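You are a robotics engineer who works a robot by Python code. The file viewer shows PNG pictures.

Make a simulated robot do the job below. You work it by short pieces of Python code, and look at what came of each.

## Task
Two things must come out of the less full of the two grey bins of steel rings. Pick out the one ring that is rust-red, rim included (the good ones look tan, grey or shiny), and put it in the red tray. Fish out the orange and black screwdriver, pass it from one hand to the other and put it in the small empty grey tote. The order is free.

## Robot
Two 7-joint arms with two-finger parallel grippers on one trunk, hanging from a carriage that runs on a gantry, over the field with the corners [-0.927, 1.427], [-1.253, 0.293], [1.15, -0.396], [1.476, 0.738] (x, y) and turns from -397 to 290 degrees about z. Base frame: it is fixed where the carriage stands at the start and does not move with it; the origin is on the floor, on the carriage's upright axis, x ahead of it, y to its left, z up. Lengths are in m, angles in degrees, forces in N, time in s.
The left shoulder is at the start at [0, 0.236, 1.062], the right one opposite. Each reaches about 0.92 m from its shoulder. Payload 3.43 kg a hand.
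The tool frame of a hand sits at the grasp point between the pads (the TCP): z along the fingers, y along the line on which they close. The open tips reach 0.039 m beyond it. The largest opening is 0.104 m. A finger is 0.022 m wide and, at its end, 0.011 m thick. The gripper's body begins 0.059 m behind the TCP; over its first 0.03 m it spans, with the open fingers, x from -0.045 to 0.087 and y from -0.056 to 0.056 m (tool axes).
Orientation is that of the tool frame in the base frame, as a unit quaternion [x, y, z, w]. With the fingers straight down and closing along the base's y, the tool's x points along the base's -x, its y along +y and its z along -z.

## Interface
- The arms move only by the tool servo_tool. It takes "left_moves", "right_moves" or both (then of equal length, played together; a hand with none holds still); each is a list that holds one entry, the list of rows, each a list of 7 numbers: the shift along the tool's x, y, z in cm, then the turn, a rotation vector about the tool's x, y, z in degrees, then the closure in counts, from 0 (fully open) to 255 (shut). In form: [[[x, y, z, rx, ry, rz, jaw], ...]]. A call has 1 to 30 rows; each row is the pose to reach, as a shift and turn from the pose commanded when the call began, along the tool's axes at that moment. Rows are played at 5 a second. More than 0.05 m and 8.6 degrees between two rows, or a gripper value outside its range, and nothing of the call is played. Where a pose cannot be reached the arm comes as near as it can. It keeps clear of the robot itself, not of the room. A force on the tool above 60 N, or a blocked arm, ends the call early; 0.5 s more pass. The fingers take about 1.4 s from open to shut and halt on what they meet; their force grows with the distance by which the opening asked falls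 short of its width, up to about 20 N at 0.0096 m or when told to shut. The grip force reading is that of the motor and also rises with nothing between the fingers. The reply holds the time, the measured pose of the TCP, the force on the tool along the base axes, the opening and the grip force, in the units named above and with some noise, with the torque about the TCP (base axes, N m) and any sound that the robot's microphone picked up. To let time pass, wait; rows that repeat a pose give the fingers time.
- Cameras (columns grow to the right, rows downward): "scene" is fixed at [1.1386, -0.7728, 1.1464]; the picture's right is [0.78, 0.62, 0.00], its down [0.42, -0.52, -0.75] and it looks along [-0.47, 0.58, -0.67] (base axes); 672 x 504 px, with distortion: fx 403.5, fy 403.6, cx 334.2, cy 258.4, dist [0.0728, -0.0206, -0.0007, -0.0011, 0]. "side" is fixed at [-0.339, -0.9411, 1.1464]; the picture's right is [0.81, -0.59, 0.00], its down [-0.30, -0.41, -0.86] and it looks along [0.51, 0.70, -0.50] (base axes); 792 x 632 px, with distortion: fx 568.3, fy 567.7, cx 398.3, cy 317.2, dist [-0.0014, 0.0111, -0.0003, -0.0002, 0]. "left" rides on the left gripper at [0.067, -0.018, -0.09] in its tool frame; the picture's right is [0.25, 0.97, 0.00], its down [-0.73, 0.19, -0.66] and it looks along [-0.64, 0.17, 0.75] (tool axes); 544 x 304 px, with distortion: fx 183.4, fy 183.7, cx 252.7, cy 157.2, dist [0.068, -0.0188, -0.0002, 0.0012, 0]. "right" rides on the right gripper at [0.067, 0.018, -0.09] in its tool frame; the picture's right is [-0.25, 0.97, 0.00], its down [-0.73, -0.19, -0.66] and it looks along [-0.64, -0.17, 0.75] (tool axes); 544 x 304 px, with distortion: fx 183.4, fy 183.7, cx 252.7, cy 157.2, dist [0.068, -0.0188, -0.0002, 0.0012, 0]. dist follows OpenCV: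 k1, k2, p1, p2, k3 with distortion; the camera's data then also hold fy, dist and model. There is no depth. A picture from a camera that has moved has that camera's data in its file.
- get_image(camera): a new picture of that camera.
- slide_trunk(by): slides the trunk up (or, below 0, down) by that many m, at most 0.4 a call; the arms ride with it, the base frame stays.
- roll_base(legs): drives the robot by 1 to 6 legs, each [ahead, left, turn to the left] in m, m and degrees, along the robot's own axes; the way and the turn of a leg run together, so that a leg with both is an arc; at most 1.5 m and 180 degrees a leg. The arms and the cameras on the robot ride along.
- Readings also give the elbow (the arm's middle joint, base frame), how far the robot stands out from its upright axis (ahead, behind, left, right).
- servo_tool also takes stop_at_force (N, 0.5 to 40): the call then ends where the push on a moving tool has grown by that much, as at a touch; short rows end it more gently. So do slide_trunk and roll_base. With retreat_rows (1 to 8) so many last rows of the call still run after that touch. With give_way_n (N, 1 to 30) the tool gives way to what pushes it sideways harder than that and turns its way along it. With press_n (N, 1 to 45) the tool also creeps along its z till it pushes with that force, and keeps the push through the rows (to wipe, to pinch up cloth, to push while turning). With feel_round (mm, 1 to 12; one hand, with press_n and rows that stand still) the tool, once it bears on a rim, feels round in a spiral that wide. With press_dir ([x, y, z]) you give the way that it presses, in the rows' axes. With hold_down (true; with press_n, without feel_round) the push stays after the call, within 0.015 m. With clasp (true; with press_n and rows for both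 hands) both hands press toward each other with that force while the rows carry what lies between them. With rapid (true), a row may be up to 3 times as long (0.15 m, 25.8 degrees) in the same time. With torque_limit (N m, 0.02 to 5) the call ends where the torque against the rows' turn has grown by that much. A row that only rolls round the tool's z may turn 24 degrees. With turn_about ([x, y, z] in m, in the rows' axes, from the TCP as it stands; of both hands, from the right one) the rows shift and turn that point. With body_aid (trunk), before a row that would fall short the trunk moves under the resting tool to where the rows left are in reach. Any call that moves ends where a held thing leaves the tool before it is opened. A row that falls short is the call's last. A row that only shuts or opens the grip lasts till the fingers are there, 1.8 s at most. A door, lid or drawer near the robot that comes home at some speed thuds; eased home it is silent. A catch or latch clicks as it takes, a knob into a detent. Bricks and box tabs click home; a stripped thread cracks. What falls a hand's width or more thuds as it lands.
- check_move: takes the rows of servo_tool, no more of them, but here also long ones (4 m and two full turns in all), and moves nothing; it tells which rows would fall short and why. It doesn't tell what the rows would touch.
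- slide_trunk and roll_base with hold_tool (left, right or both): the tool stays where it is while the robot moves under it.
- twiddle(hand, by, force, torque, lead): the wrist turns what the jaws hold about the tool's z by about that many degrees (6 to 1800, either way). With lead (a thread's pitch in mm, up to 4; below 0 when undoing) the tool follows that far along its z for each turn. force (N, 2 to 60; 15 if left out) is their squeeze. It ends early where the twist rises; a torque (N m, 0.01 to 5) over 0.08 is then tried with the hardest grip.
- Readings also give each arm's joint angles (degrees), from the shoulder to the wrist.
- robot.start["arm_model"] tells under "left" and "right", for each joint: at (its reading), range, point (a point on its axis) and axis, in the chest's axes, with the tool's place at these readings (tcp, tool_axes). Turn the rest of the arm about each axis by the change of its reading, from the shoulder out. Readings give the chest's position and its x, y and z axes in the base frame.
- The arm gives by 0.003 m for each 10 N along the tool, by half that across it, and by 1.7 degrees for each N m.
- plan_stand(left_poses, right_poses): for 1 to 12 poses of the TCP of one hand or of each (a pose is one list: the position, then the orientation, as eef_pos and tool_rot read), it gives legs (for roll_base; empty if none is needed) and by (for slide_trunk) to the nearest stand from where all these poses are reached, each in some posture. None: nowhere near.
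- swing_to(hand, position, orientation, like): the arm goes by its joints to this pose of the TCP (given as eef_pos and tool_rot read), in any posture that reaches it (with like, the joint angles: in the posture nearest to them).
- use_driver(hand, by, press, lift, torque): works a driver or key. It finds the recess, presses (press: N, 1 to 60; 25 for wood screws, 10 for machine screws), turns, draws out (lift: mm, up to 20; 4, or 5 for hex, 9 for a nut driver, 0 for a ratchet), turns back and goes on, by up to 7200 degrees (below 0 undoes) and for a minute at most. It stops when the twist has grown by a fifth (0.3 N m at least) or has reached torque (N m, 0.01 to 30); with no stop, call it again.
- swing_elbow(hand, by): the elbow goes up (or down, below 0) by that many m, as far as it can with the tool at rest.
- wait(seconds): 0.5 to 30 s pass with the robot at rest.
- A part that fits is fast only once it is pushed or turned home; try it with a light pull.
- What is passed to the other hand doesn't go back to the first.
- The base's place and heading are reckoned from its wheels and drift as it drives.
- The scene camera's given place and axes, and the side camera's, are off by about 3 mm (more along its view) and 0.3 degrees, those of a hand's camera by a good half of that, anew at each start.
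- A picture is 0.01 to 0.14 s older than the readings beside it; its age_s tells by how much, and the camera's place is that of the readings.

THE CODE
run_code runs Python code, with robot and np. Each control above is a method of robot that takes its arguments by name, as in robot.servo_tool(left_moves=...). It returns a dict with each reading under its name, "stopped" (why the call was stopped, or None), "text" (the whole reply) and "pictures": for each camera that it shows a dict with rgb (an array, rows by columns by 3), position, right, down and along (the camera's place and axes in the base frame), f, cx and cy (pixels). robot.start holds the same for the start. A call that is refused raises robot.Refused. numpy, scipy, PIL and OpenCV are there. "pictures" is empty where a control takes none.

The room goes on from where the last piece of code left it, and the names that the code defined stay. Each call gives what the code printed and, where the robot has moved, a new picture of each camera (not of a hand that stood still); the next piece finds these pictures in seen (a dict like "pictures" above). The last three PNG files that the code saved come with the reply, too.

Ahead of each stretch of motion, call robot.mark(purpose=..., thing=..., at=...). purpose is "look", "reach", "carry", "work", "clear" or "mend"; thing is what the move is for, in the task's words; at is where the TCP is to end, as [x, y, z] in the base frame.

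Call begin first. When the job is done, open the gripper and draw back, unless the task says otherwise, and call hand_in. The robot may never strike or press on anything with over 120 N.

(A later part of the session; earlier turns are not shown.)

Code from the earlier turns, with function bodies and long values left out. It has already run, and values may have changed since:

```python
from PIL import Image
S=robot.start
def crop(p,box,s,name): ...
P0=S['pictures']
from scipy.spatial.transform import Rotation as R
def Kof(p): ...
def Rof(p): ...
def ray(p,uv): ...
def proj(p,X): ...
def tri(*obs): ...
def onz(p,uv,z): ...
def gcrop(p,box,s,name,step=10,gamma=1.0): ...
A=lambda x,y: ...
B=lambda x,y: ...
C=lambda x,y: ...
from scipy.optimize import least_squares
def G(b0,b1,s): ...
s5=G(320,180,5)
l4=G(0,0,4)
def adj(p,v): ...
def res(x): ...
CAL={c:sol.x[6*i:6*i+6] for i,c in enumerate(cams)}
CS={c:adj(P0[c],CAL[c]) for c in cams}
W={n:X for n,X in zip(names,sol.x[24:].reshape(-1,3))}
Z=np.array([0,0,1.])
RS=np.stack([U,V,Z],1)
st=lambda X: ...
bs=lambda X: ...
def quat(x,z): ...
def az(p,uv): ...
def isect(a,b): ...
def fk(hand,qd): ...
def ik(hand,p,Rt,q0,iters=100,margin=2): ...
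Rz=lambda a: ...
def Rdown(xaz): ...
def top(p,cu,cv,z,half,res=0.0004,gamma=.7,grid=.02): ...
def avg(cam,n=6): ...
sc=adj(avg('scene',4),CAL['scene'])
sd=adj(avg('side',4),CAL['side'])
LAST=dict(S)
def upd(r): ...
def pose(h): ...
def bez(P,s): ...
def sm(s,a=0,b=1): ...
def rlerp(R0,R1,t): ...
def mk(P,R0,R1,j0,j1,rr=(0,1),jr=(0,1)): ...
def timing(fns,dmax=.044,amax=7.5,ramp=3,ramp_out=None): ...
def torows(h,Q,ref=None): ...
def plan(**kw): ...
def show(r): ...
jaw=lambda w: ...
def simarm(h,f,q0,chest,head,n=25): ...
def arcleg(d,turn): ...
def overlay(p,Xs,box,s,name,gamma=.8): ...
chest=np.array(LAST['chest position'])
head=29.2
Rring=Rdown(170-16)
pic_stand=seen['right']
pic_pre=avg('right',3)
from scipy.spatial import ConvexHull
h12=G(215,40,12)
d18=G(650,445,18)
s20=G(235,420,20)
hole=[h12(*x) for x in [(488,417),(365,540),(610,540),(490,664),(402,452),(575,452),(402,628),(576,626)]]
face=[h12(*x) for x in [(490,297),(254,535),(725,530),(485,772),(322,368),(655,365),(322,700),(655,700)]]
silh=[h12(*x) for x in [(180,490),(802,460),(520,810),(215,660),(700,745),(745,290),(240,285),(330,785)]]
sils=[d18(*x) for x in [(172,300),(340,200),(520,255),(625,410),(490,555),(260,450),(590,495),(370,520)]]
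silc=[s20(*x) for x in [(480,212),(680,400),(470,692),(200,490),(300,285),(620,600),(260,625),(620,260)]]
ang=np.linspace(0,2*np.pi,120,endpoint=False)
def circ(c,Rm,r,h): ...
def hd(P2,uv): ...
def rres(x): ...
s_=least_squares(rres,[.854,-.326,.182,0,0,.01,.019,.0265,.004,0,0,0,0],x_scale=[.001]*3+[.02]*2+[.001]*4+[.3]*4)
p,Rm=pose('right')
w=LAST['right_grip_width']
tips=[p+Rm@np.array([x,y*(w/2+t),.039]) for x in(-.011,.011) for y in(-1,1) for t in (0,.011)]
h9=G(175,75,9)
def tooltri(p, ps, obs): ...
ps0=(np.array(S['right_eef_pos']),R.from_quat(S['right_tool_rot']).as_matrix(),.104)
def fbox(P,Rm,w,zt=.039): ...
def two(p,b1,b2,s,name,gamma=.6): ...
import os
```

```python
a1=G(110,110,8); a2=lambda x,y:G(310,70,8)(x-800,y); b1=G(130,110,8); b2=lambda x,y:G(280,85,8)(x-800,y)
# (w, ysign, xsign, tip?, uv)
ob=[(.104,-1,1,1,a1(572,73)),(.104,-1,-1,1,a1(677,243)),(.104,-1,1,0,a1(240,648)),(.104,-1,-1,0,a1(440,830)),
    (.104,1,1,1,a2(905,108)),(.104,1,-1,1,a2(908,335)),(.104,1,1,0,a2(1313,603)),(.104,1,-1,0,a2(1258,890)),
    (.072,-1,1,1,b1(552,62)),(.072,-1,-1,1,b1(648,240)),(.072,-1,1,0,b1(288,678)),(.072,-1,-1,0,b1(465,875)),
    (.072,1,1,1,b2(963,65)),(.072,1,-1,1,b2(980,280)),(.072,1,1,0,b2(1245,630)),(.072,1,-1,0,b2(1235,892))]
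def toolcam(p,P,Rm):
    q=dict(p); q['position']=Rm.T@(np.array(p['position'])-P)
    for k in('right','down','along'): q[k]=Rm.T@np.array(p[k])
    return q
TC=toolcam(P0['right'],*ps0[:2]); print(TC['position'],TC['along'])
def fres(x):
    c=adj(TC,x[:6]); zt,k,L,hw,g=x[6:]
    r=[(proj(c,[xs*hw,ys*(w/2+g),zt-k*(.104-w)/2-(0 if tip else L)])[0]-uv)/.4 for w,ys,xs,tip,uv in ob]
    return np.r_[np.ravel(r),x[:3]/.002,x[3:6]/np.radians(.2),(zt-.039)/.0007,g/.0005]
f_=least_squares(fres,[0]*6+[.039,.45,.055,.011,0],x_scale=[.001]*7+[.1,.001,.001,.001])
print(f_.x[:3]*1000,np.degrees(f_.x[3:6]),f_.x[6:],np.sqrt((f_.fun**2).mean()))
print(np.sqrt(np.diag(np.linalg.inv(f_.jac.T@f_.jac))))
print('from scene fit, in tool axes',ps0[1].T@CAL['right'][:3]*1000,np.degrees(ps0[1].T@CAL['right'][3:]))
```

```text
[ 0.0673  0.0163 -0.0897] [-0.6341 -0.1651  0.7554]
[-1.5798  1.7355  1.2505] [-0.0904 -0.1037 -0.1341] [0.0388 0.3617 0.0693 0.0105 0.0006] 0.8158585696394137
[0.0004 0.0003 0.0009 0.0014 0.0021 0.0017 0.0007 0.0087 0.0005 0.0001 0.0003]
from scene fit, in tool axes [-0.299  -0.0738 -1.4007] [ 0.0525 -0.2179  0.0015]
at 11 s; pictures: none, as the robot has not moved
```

```python
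HE={'right':f_.x[:6].copy()}
tipz=lambda w:.039-.364*(.104-w)/2
def shot(h,n=4):
    rs=[robot.get_image(camera=h) for _ in range(n)]
    p=dict(rs[-1]['pictures'][h]); p['rgb']=np.mean([x['pictures'][h]['rgb'] for x in rs],0).astype(np.uint8)
    for k in('position','right','down','along'): p[k]=np.mean([x['pictures'][h][k] for x in rs],0)
    if h+'_eef_pos' in rs[0]:
        LAST[h+'_eef_pos']=np.mean([x[h+'_eef_pos'] for x in rs],0)
    P,Rm=pose(h); e=HE.get(h,np.zeros(6))
    return adj(p,np.r_[Rm@e[:3],Rm@e[3:]])
pic_pre=shot('right',6); Ppre=pose('right'); print(Ppre[0])
s_=least_squares(rres,s_.x,x_scale=[.001]*3+[.02]*2+[.001]*4+[.3]*4)
print(s_.x[:3],np.degrees(s_.x[3:5]),s_.x[5:9],s_.x[9:])
c=onz(pic_pre,h12(488,540),s_.x[2]+.0125); print('hand cam centre',st(c))
goal=np.array([c[0],c[1],.2150]); p,Rm=pose('right')
mv=plan(right=mk([p,goal],Rm,Rring,jaw(.072),jaw(.067),jr=(0,.4)),dmax=.022,ramp=2,ramp_out=4)
print(np.array(mv['right_moves'][0]).round(2))
robot.mark(purpose="reach",thing="rust-red ring",at=[float(x) for x in goal])
r=show(upd(robot.servo_tool(**mv)))
pic_low=shot('right',6); print(goal,pose('right')[0])
gcrop(pic_low,(170,60,350,200),7,'a.png',gamma=.7)
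sd_now=adj(avg('side',3),CAL['side']); gcrop(sd_now,(635,425,715,500),12,'b.png',gamma=.55)
```

```text
[ 0.7313 -0.5509  0.2926]
[ 0.856  -0.3232  0.1828] [0.6858 0.2027] [0.0101 0.0192 0.0265 0.0069] [ 0.0449  0.2352 -1.3544  0.0794]
hand cam centre [ 0.8555 -0.323   0.1953]
[[-0.    0.04  0.62 -0.   -0.    0.   80.  ]
 [-0.    0.14  2.12 -0.01 -0.04  0.02 88.  ]
 [-0.    0.25  3.88 -0.03 -0.11  0.06 91.  ]
 [-0.01  0.36  5.51 -0.04 -0.18  0.1  91.  ]
 [-0.01  0.44  6.7  -0.05 -0.21  0.12 91.  ]
 [-0.01  0.49  7.45 -0.05 -0.22  0.12 91.  ]
 [-0.01  0.51  7.76 -0.05 -0.22  0.12 91.  ]]
time: 13.0
left_eef_pos: [0.3731, 0.175, 0.6124]
left_tool_rot: [-0.251, 0.968, -0.001, 0.0]
left_contact_force: [-0.3, 1.0, -0.3]
left_ft_torque: [0.01, -0.03, 0.0]
left_grip_width: 0.1041
left_gripper_force: 0.0
left_joint angles: [10.5, -66.5, 42.4, 129.8, 130.3, 134.0, 119.9]
left_elbow: [0.0877, -0.0632, 0.7621]
right_eef_pos: [0.733, -0.5464, 0.2153]
right_tool_rot: [0.224, 0.975, -0.003, 0.001]
right_contact_force: [0.2, 0.0, 0.4]
right_ft_torque: [-0.03, 0.0, 0.0]
right_grip_width: 0.0674
right_gripper_force: 0.0
right_joint angles: [62.9, -3.3, 7.7, 52.3, 161.5, 66.2, 154.2]
right_elbow: [0.488, -0.3842, 0.6685]
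right joints allow a turn about the tool's z of: [10.0, -330.0]
trunk travel left (down, up): [-0.002, 0.638]
robot x, y, heading: [0.3387, -0.1555, 29.4]
stands out: [0.283, 0.246, 0.337, 0.588]
chest position: [0.3407, -0.1541, 0.9885]
chest axes: [[0.8731, 0.4875, 0.0], [-0.4875, 0.8731, 0.0], [0.0, 0.0, 1.0]]
[ 0.7333 -0.5463  0.215 ] [ 0.733  -0.5464  0.2153]
at 13 s; pictures: scene, right, side, a.png, b.png
```

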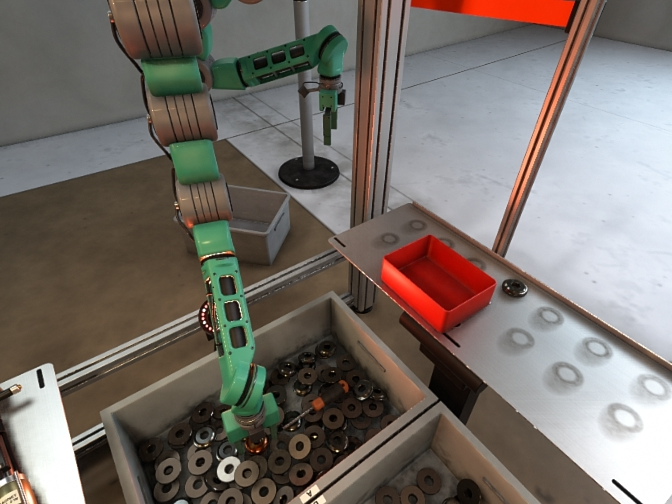

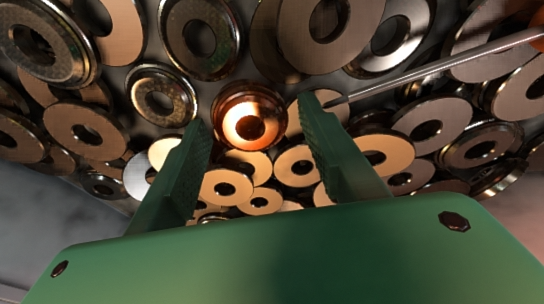

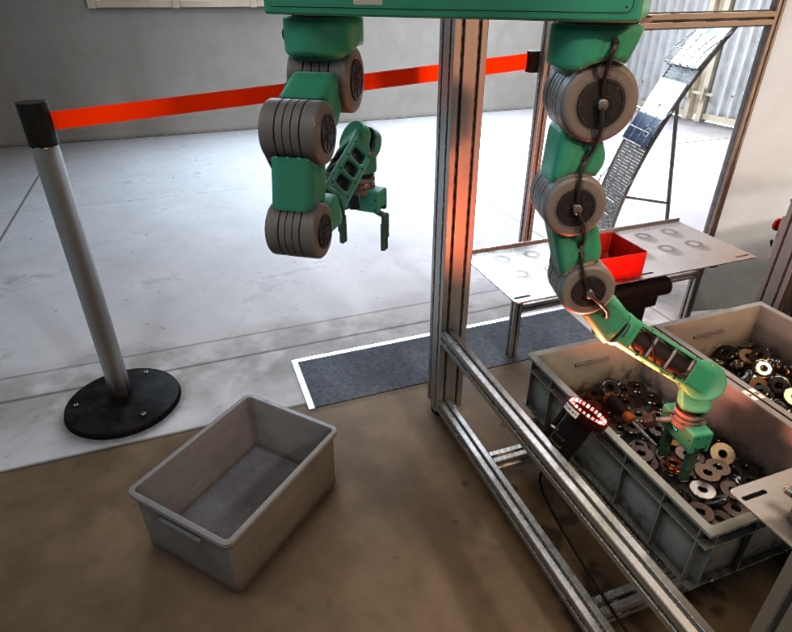

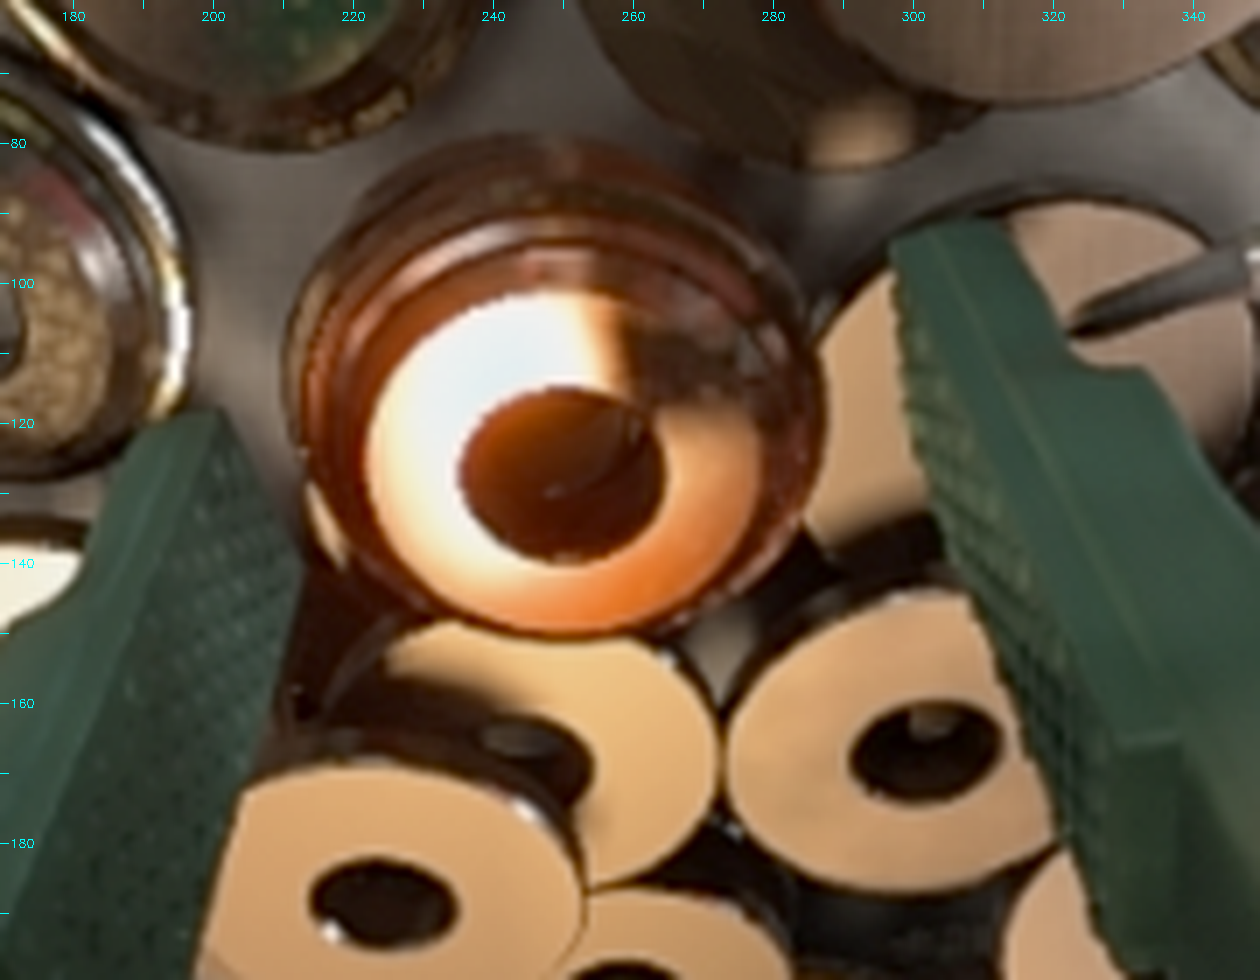

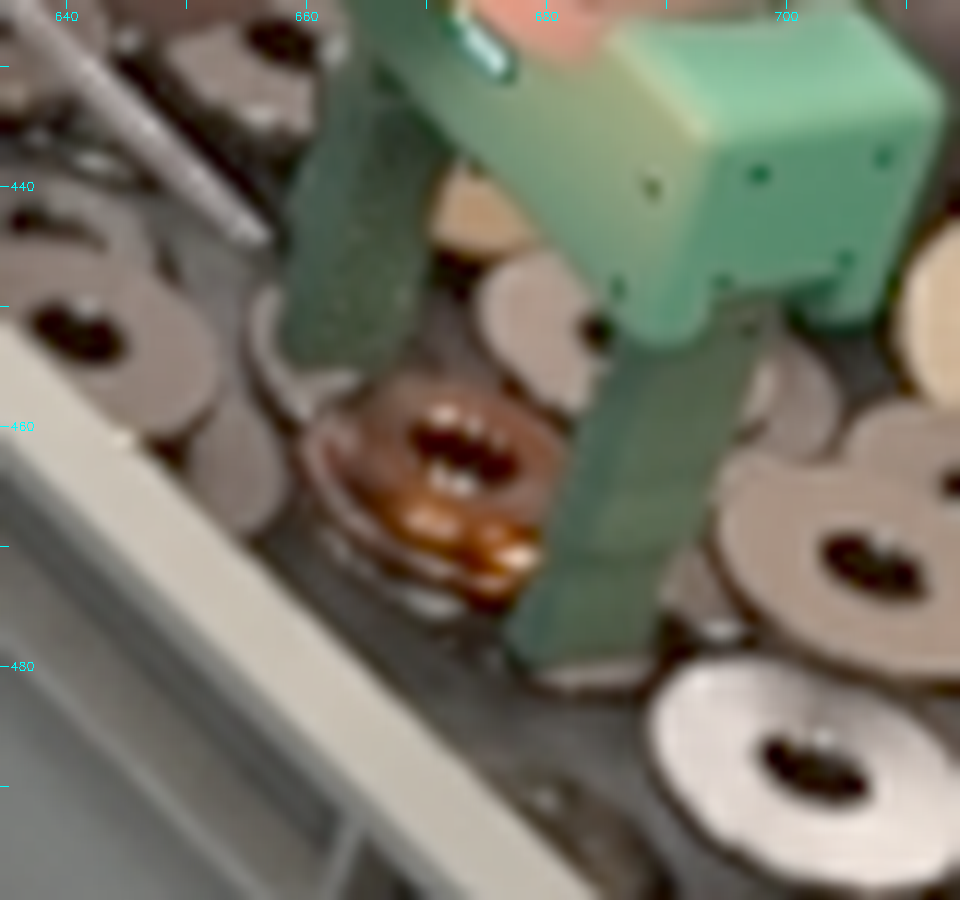

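```python
h7=G(170,60,7)
hole2=[h7(*x) for x in [(562,386),(459,475),(666,475),(563,564),(490,412),(636,412),(490,538),(636,538)]]
face2=[h7(*x) for x in [(560,291),(365,465),(762,465),(565,635),(420,342),(425,588),(705,585)]]
sil2=[h7(*x) for x in [(301,410),(826,410),(325,495),(800,510),(740,580),(400,590)]]
def r2v(x):
    c=x[:3];Rm=R.from_rotvec([x[3],x[4],0]).as_matrix();rh,rt,Ro,hl=x[5:9];T=.0125
    ch,ct=circ(c,Rm,rh,T),circ(c,Rm,rt,T); al=np.vstack([ct,circ(c,Rm,Ro,hl),circ(c,Rm,Ro,0)]); o=x[9:11]
    return np.r_[hd(proj(pic_pre,ch)+o,hole)/.3,hd(proj(pic_pre,ct)+o,face)/.4,hd(proj(pic_pre,al)+o,silh)/.6,
       hd(proj(pic_low,ch),hole2)/.3,hd(proj(pic_low,ct),face2)/.4,hd(proj(pic_low,al),sil2)/.6,o/.7,(hl-.005)/.002]
t_=least_squares(r2v,np.r_[s_.x[:9],0,0],x_scale=[.001]*3+[.02]*2+[.001]*4+[.3]*2)
print(t_.x[:3],np.degrees(t_.x[3:5]),t_.x[5:],np.sqrt((t_.fun**2).mean())); print(np.sqrt(np.diag(np.linalg.inv(t_.jac.T@t_.jac)))[:3])
p,Rm=pose('right'); print('ring bottom in tool',Rm.T@(bs(t_.x[:3])-p),'tips at contact',tipz(.053))
Xs=list(circ(t_.x[:3],np.eye(3),.0265,0)[::4])+list(circ(t_.x[:3],np.eye(3),.0192,.0125)[::4])+fbox(p,Rm,.0674+.0012,tipz(.0674))
overlay(pic_low,Xs,(190,70,320,165),10,'a.png',gamma=.55)
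```

```text
[ 0.8554 -0.3223  0.1851] [-0.4547 -1.0684] [ 0.01    0.019   0.0263  0.0051 -0.6801  0.4776] 0.7405474858472548
[0.0011 0.0005 0.0018]
ring bottom in tool [0.     0.0011 0.0302] tips at contact 0.029718
at 13 s; pictures: a.png
```

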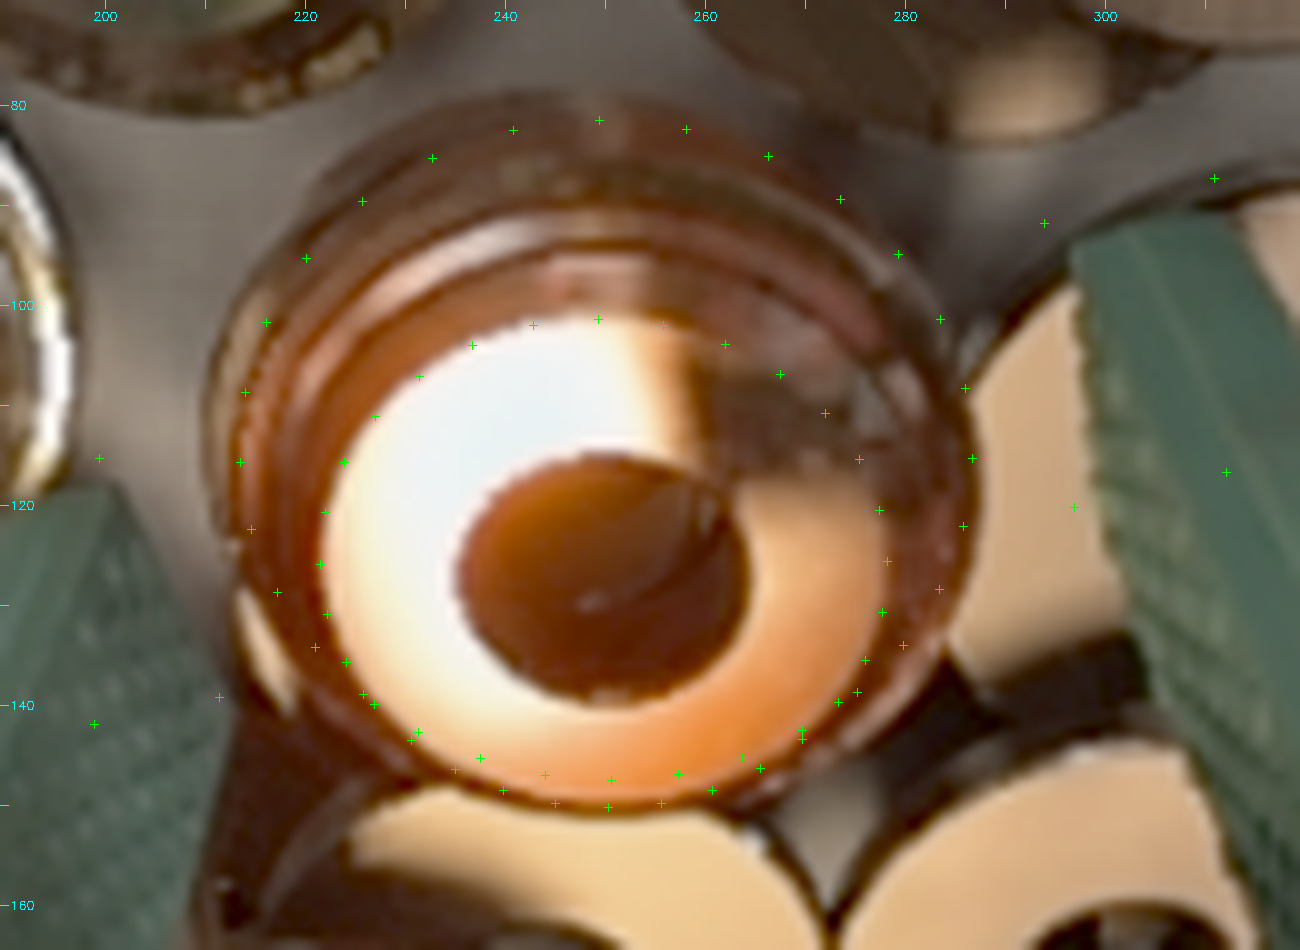

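```python
r=show(upd(robot.servo_tool(right_moves=[[[0,.07,0,0,0,0,150],[0,.07,0,0,0,0,255],[0,.07,0,0,0,0,255]]])))
pic_g=shot('right',3); gcrop(pic_g,(170,60,350,200),7,'a.png',gamma=.6)
gcrop(avg('side',3),(635,425,715,500),12,'b.png',gamma=.55)
```

```text
time: 14.6
left_eef_pos: [0.3729, 0.1752, 0.6124]
left_tool_rot: [-0.251, 0.968, -0.001, 0.0]
left_contact_force: [0.9, 0.5, 0.5]
left_mean force: [0.08, 0.18, -0.09]
left_ft_torque: [-0.03, -0.05, 0.0]
left_grip_width: 0.1041
left_gripper_force: 0.1
left_joint angles: [10.5, -66.5, 42.4, 129.8, 130.3, 134.0, 119.9]
left_elbow: [0.0877, -0.0632, 0.7621]
right_eef_pos: [0.733, -0.5465, 0.2145]
right_tool_rot: [0.224, 0.975, 0.0, 0.004]
right_contact_force: [0.5, 0.4, 0.0]
right_mean force: [0.03, -0.08, -0.3]
right_ft_torque: [0.04, -0.01, 0.02]
right_grip_width: 0.0532
right_gripper_force: 18.9
right_joint angles: [63.2, -3.5, 7.7, 52.5, 162.2, 66.1, 153.7]
right_elbow: [0.4899, -0.3816, 0.6684]
right joints allow a turn about the tool's z of: [10.0, -330.0]
trunk travel left (down, up): [-0.002, 0.638]
robot x, y, heading: [0.3387, -0.1555, 29.4]
stands out: [0.283, 0.246, 0.337, 0.588]
chest position: [0.3406, -0.154, 0.9885]
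chest axes: [[0.8731, 0.4875, -0.0001], [-0.4875, 0.8731, 0.0001], [0.0001, -0.0001, 1.0]]
at 15 s; pictures: scene, right, side, a.png, b.png
```

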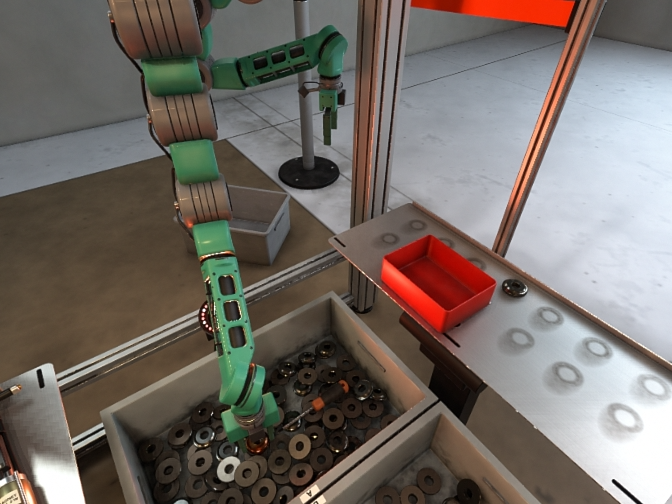

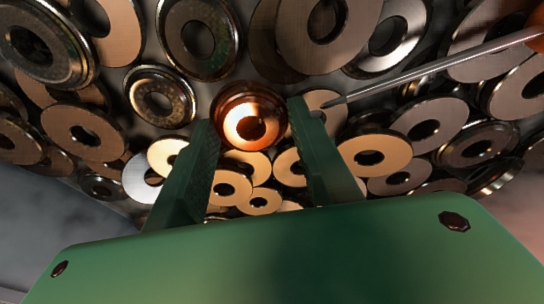

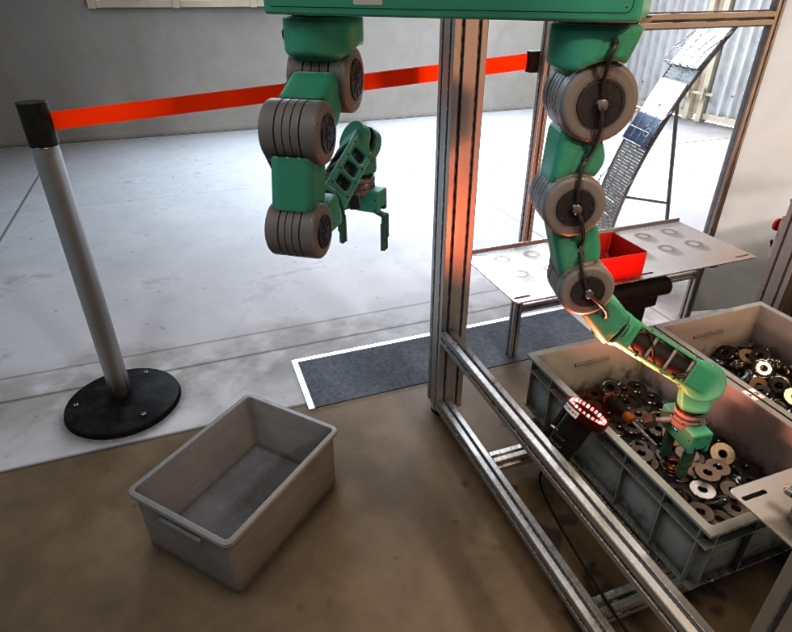

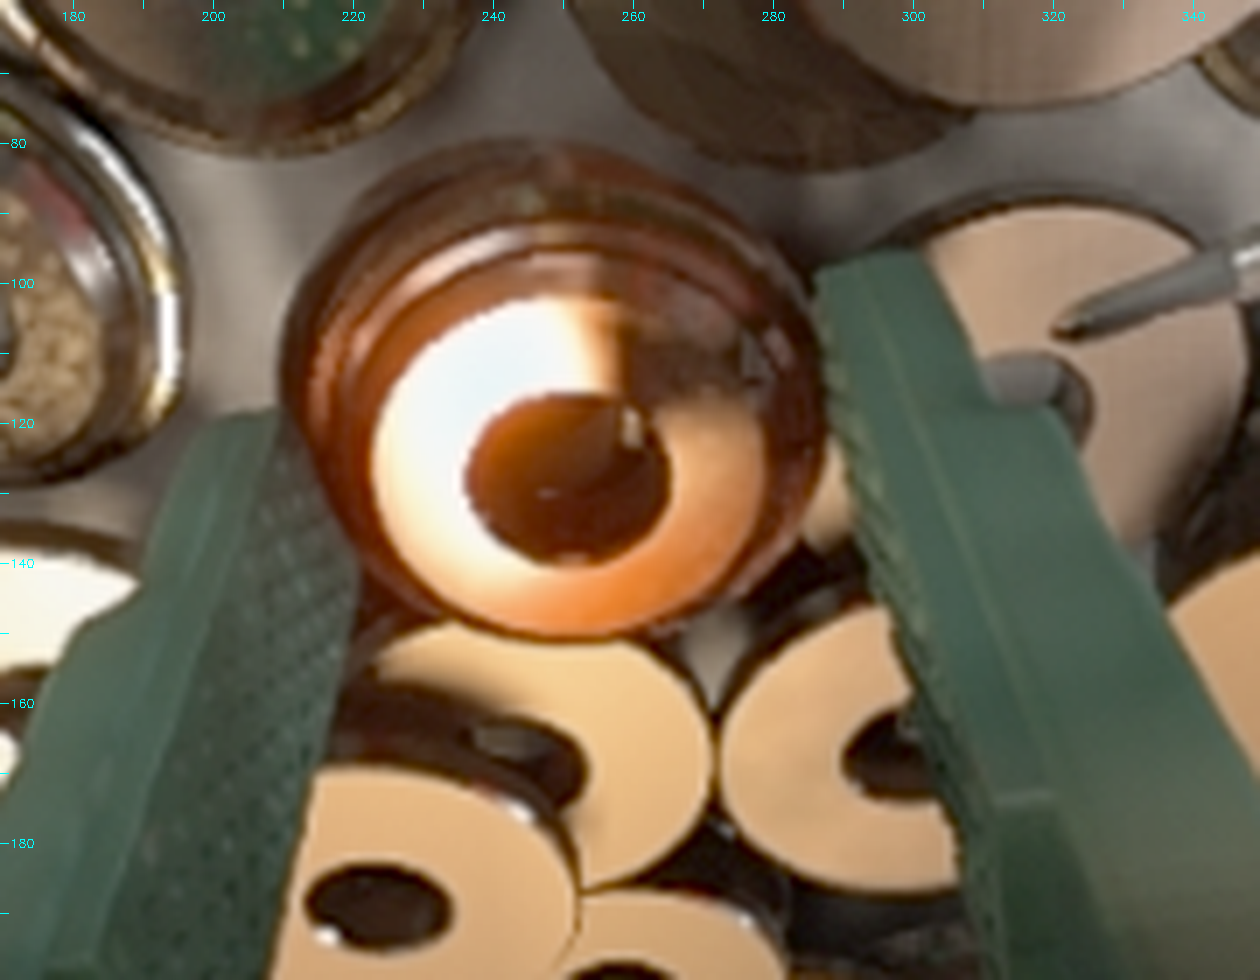

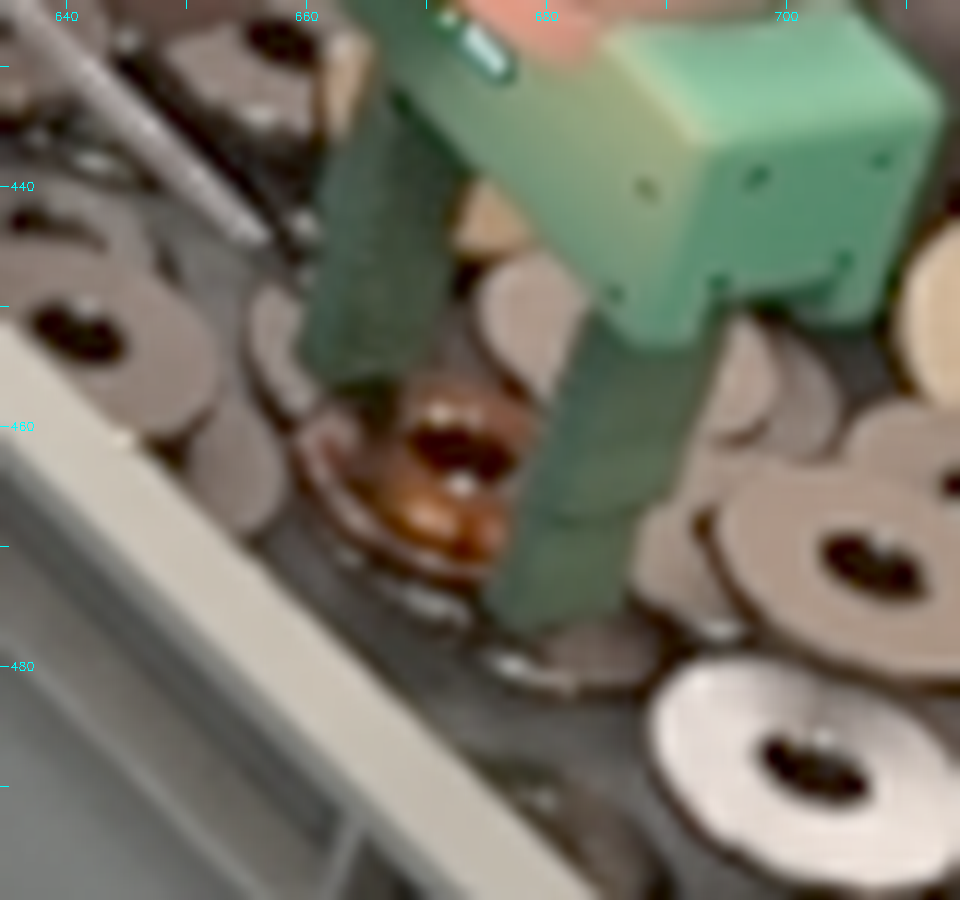

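```python
trayc=np.mean([W[k] for k in('tNR','tNL','tFL','tFR')],0)
robot.mark(purpose="carry",thing="rust-red ring to the red tray",at=[float(trayc[0]),float(trayc[1]),0.507])
p,Rm=pose('right')
mv=plan(right=mk([p,p+Z*.05],Rm,Rm,255,255),dmax=.02,ramp=3,ramp_out=2)
r=show(upd(robot.servo_tool(**mv)))
pic_g=shot('right',3); gcrop(pic_g,(170,40,350,180),7,'a.png',gamma=.6)
gcrop(avg('side',3),(635,415,715,490),12,'b.png',gamma=.55)
```

```text
time: 16.0
left_eef_pos: [0.3728, 0.1753, 0.6124]
left_tool_rot: [-0.251, 0.968, -0.001, 0.0]
left_contact_force: [-0.1, -0.3, 0.5]
left_ft_torque: [-0.02, -0.01, -0.04]
left_grip_width: 0.1041
left_gripper_force: 0.0
left_joint angles: [10.4, -66.5, 42.4, 129.8, 130.3, 134.0, 119.9]
left_elbow: [0.0877, -0.0632, 0.7621]
right_eef_pos: [0.7349, -0.546, 0.2663]
right_tool_rot: [0.224, 0.975, 0.0, 0.004]
right_contact_force: [0.1, -0.2, -1.8]
right_ft_torque: [-0.03, 0.01, 0.02]
right_grip_width: 0.0532
right_gripper_force: 18.9
right_joint angles: [63.1, -12.5, 13.9, 64.4, 158.4, 77.1, 150.2]
right_elbow: [0.459, -0.365, 0.6694]
right joints allow a turn about the tool's z of: [20.0, -320.0]
trunk travel left (down, up): [-0.002, 0.638]
robot x, y, heading: [0.3387, -0.1555, 29.4]
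stands out: [0.283, 0.246, 0.337, 0.586]
chest position: [0.3406, -0.1539, 0.9885]
chest axes: [[0.8731, 0.4875, -0.0001], [-0.4875, 0.8731, 0.0002], [0.0001, -0.0001, 1.0]]
at 16 s; pictures: scene, right, side, a.png, b.png
```

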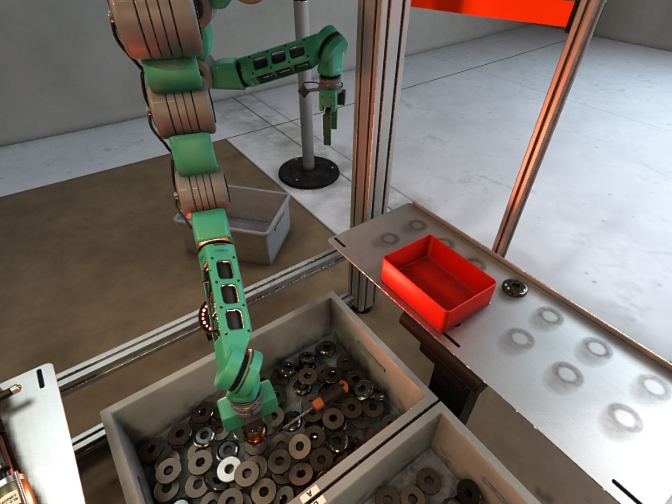

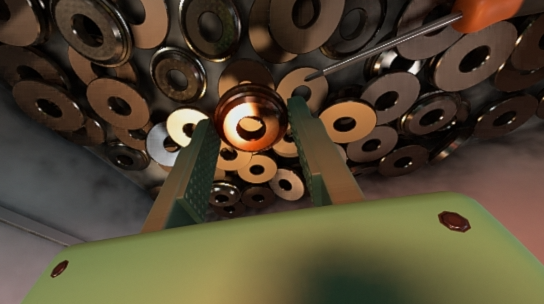

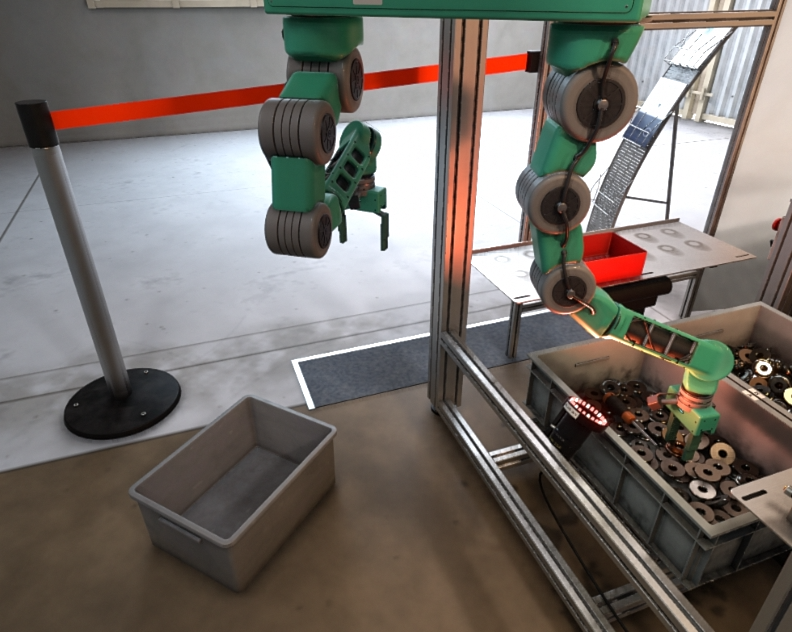

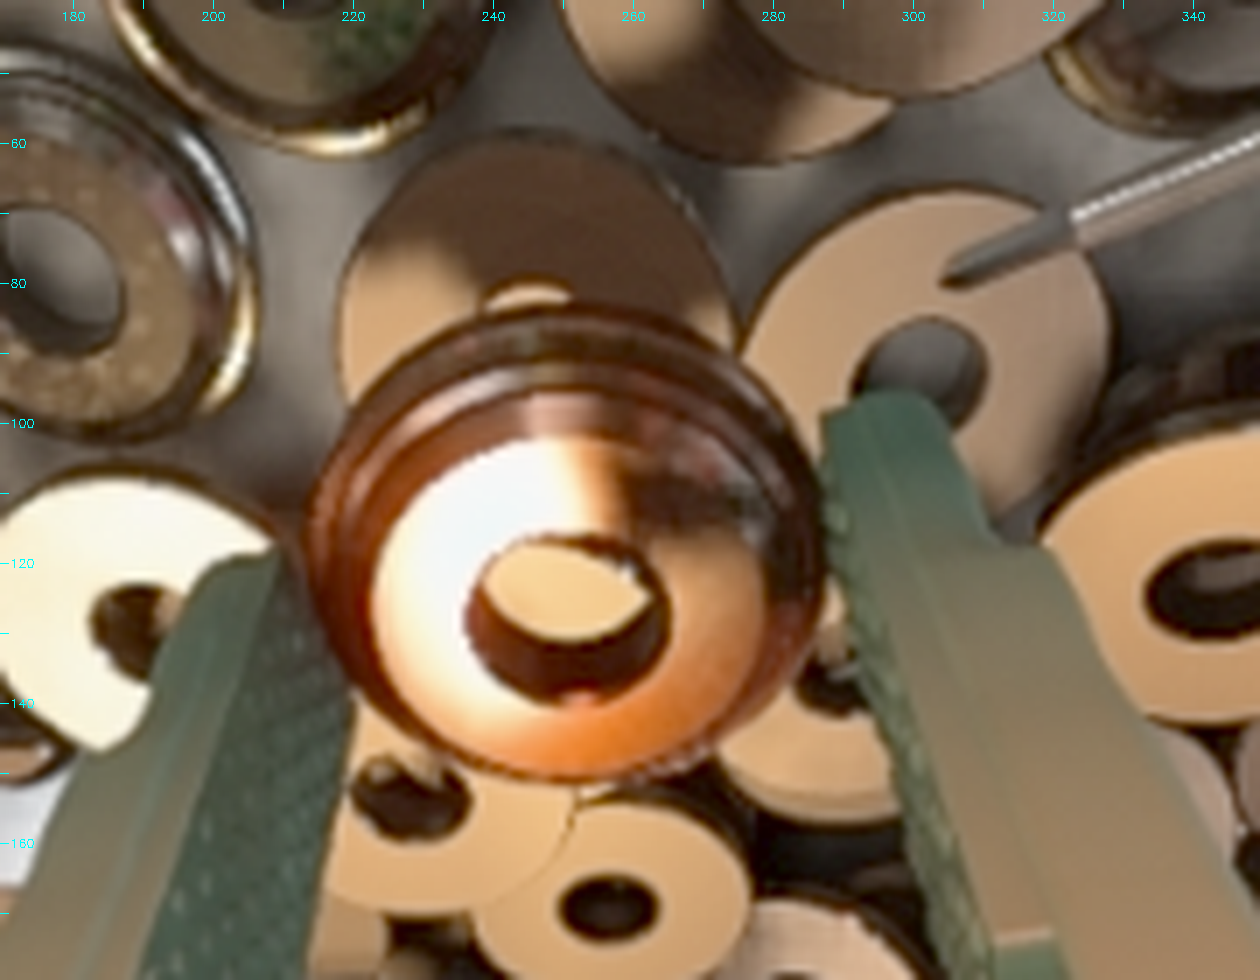

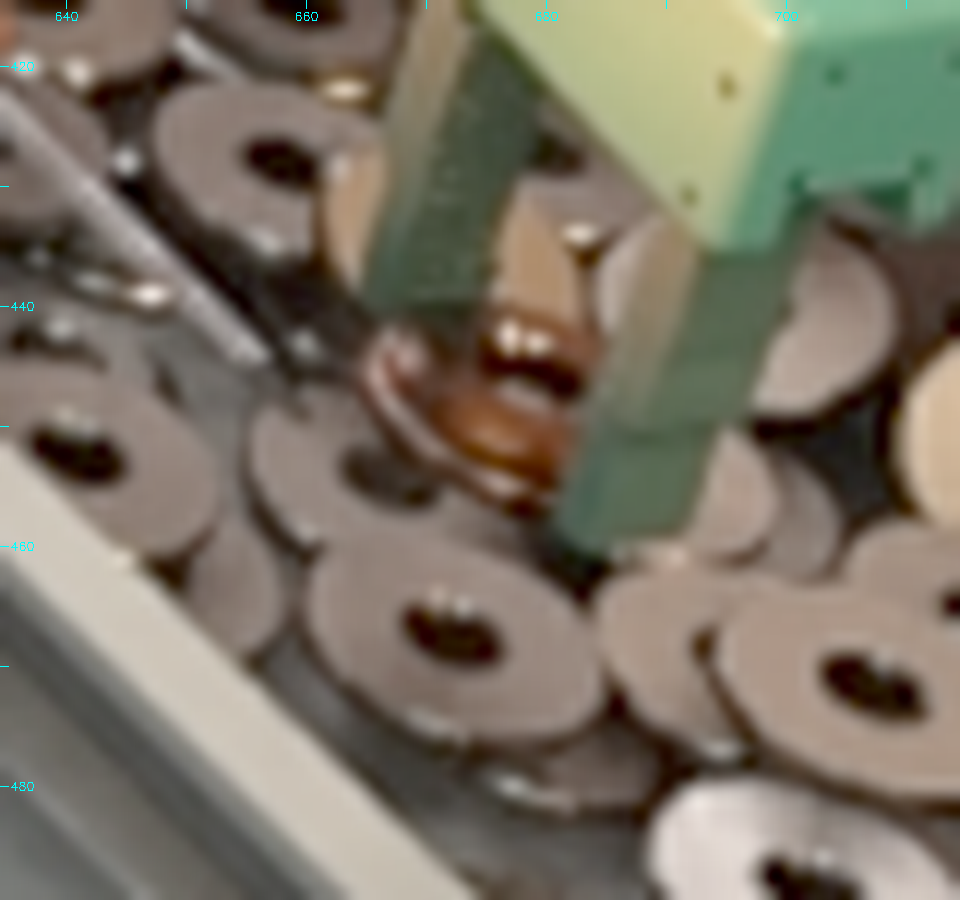

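```python
print('tray floor corner',tri((sc,s5(537,380)),(CS['left'],l4(800,722)))[0] , st(tri((sc,s5(537,380)),(pic_stand,l4(1300,590)))[0]), st(onz(sc,s5(537,380),.475)),st(onz(pic_stand,l4(1128,745),.475)))
p,Rm=pose('right')
tr=np.array([trayc[0],trayc[1],.5105]); Rtray=Rdown(205-16)
fR=mk([p,p+Z*.30,p*.5+tr*.5+Z*.32,tr+Z*.19,tr],Rm,Rtray,255,255,rr=(.05,.8))
for o in simarm('right',fR,LAST['right_joint angles'],chest,head,14): print(o[0].round(0),round(o[1],4),np.array(o[2][1:]).round(3).tolist())
mv=plan(right=fR,dmax=.04,ramp=3,ramp_out=5); print(len(mv['right_moves'][0]))
print(robot.check_move(**mv)['text'])
```

```text
tray floor corner [ 0.8902 -0.0952  0.5554] [0.8428 0.1775 0.4989] [0.8254 0.2007 0.475 ] [1.0101 0.1931 0.475 ]
[ 63. -13.  14.  65. 158.  77. 150.] 0.0 [[0.543, -0.222, 0.669], [0.855, -0.322, 0.481], [0.857, -0.322, 0.266]]
[ 62. -24.  23.  80. 152.  94. 145.] 0.0 [[0.509, -0.212, 0.677], [0.856, -0.315, 0.568], [0.858, -0.315, 0.353]]
[ 58. -30.  30.  90. 146. 108. 141.] 0.0 [[0.492, -0.21, 0.686], [0.859, -0.294, 0.643], [0.861, -0.294, 0.429]]
[ 52. -34.  36.  96. 139. 120. 136.] 0.0 [[0.488, -0.214, 0.693], [0.864, -0.262, 0.708], [0.865, -0.262, 0.493]]
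[ 45. -36.  42.  99. 132. 132. 132.] 0.0 [[0.496, -0.22, 0.7], [0.869, -0.222, 0.761], [0.87, -0.221, 0.546]]
[ 38. -36.  48.  98. 124. 142. 127.] 0.0 [[0.513, -0.224, 0.707], [0.876, -0.175, 0.803], [0.877, -0.175, 0.589]]
[ 30. -35.  55.  94. 118. 150. 123.] 0.0 [[0.536, -0.221, 0.716], [0.883, -0.125, 0.834], [0.883, -0.124, 0.62]]
[ 23. -31.  59.  87. 114. 155. 121.] 0.0 [[0.562, -0.21, 0.724], [0.89, -0.073, 0.854], [0.89, -0.073, 0.639]]
[ 16. -25.  60.  81. 112. 157. 122.] 0.0 [[0.586, -0.194, 0.73], [0.897, -0.023, 0.862], [0.897, -0.023, 0.648]]
[ 11. -17.  56.  76. 114. 155. 125.] 0.0 [[0.607, -0.174, 0.731], [0.903, 0.024, 0.859], [0.903, 0.024, 0.644]]
[  8.  -9.  49.  73. 118. 150. 131.] 0.0 [[0.623, -0.155, 0.728], [0.909, 0.064, 0.844], [0.909, 0.064, 0.629]]
[  5.  -2.  40.  72. 124. 142. 139.] 0.0 [[0.633, -0.14, 0.723], [0.913, 0.096, 0.816], [0.913, 0.096, 0.602]]
[  3.   3.  32.  69. 131. 133. 148.] 0.0 [[0.637, -0.131, 0.716], [0.916, 0.117, 0.777], [0.916, 0.117, 0.563]]
[  3.   6.  25.  67. 138. 121. 156.] 0.0 [[0.637, -0.13, 0.709], [0.917, 0.125, 0.725], [0.917, 0.125, 0.51]]
23
every row is in reach
at 16 s; pictures: scene, side
```

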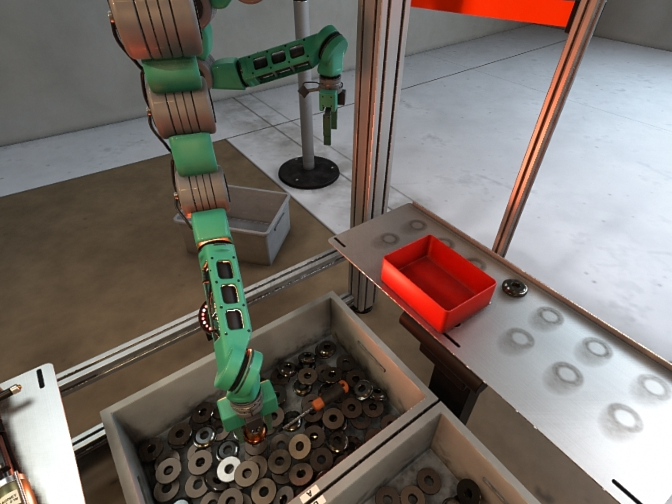

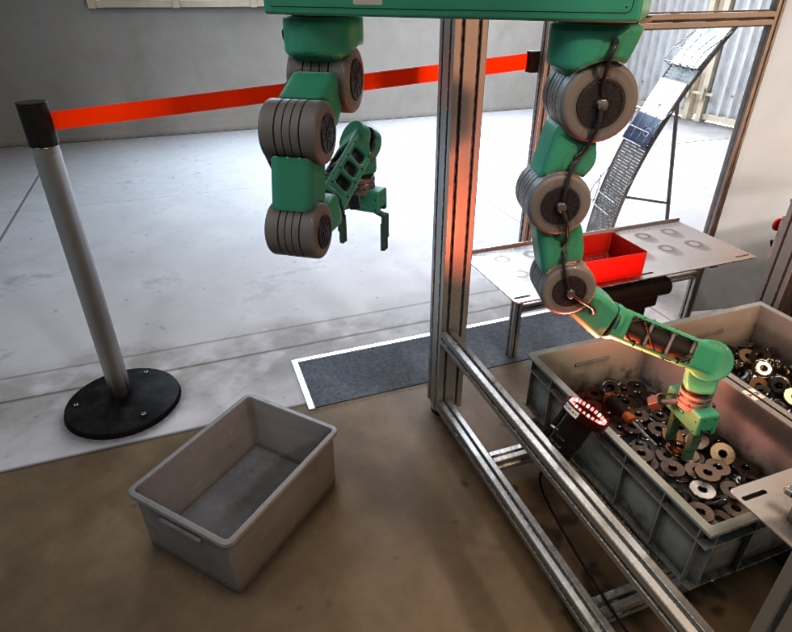

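```python
tr=np.array([trayc[0],trayc[1],.517])
fR=mk([p,p+Z*.30,p*.5+tr*.5+Z*.315,tr+Z*.185,tr],Rm,Rtray,255,255,rr=(.05,.8))
mv=plan(right=fR,dmax=.04,ramp=3,ramp_out=5)
r=upd(robot.servo_tool(**mv)); print(r['stopped'],r['right_eef_pos'],r['right_grip_width'],r['right_contact_force'])
if not r['stopped'] and r['right_grip_width']>.045:
    r=show(upd(robot.servo_tool(right_moves=[[[0,0,z,0,0,0,255] for z in(.3,.6,.85,1.1,1.3)]],stop_at_force=3)))
pic_t=shot('right',2); gcrop(pic_t,(100,0,420,220),4,'a.png',gamma=.8)
```

```text
None [0.9148, -0.1345, 0.5136] 0.0532 [0.6, 0.1, -1.7]
time: 22.3
left_eef_pos: [0.3728, 0.175, 0.6123]
left_tool_rot: [-0.251, 0.968, -0.001, 0.0]
left_contact_force: [0.2, 0.5, 0.4]
left_ft_torque: [0.0, -0.01, 0.0]
left_grip_width: 0.1041
left_gripper_force: 0.0
left_joint angles: [10.5, -63.9, 38.5, 130.5, 131.1, 132.9, 120.6]
left_elbow: [0.0851, -0.063, 0.7661]
right_eef_pos: [0.9169, -0.1324, 0.5089]
right_tool_rot: [-0.076, 0.997, -0.003, -0.004]
right_contact_force: [0.3, 0.5, -1.5]
right_ft_torque: [0.01, 0.03, -0.01]
right_grip_width: 0.0532
right_gripper_force: 18.6
right_joint angles: [2.9, 6.5, 26.4, 62.9, 139.7, 118.6, 157.5]
right_elbow: [0.5764, -0.2982, 0.7222]
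right joints allow a turn about the tool's z of: [10.0, -330.0]
trunk travel left (down, up): [-0.011, 0.629]
robot x, y, heading: [0.3387, -0.1555, 29.4]
stands out: [0.579, 0.247, 0.337, 0.326]
chest position: [0.3396, -0.1531, 0.999]
chest axes: [[0.8731, 0.4875, -0.0001], [-0.4875, 0.8731, 0.0], [0.0001, 0.0, 1.0]]
stopped in row 4 (right hand): the force on the tool changed by as much as was asked; the commanded pose now lies on the row's line, as far along as the tool got
at 22 s; pictures: scene, right, side, a.png
```

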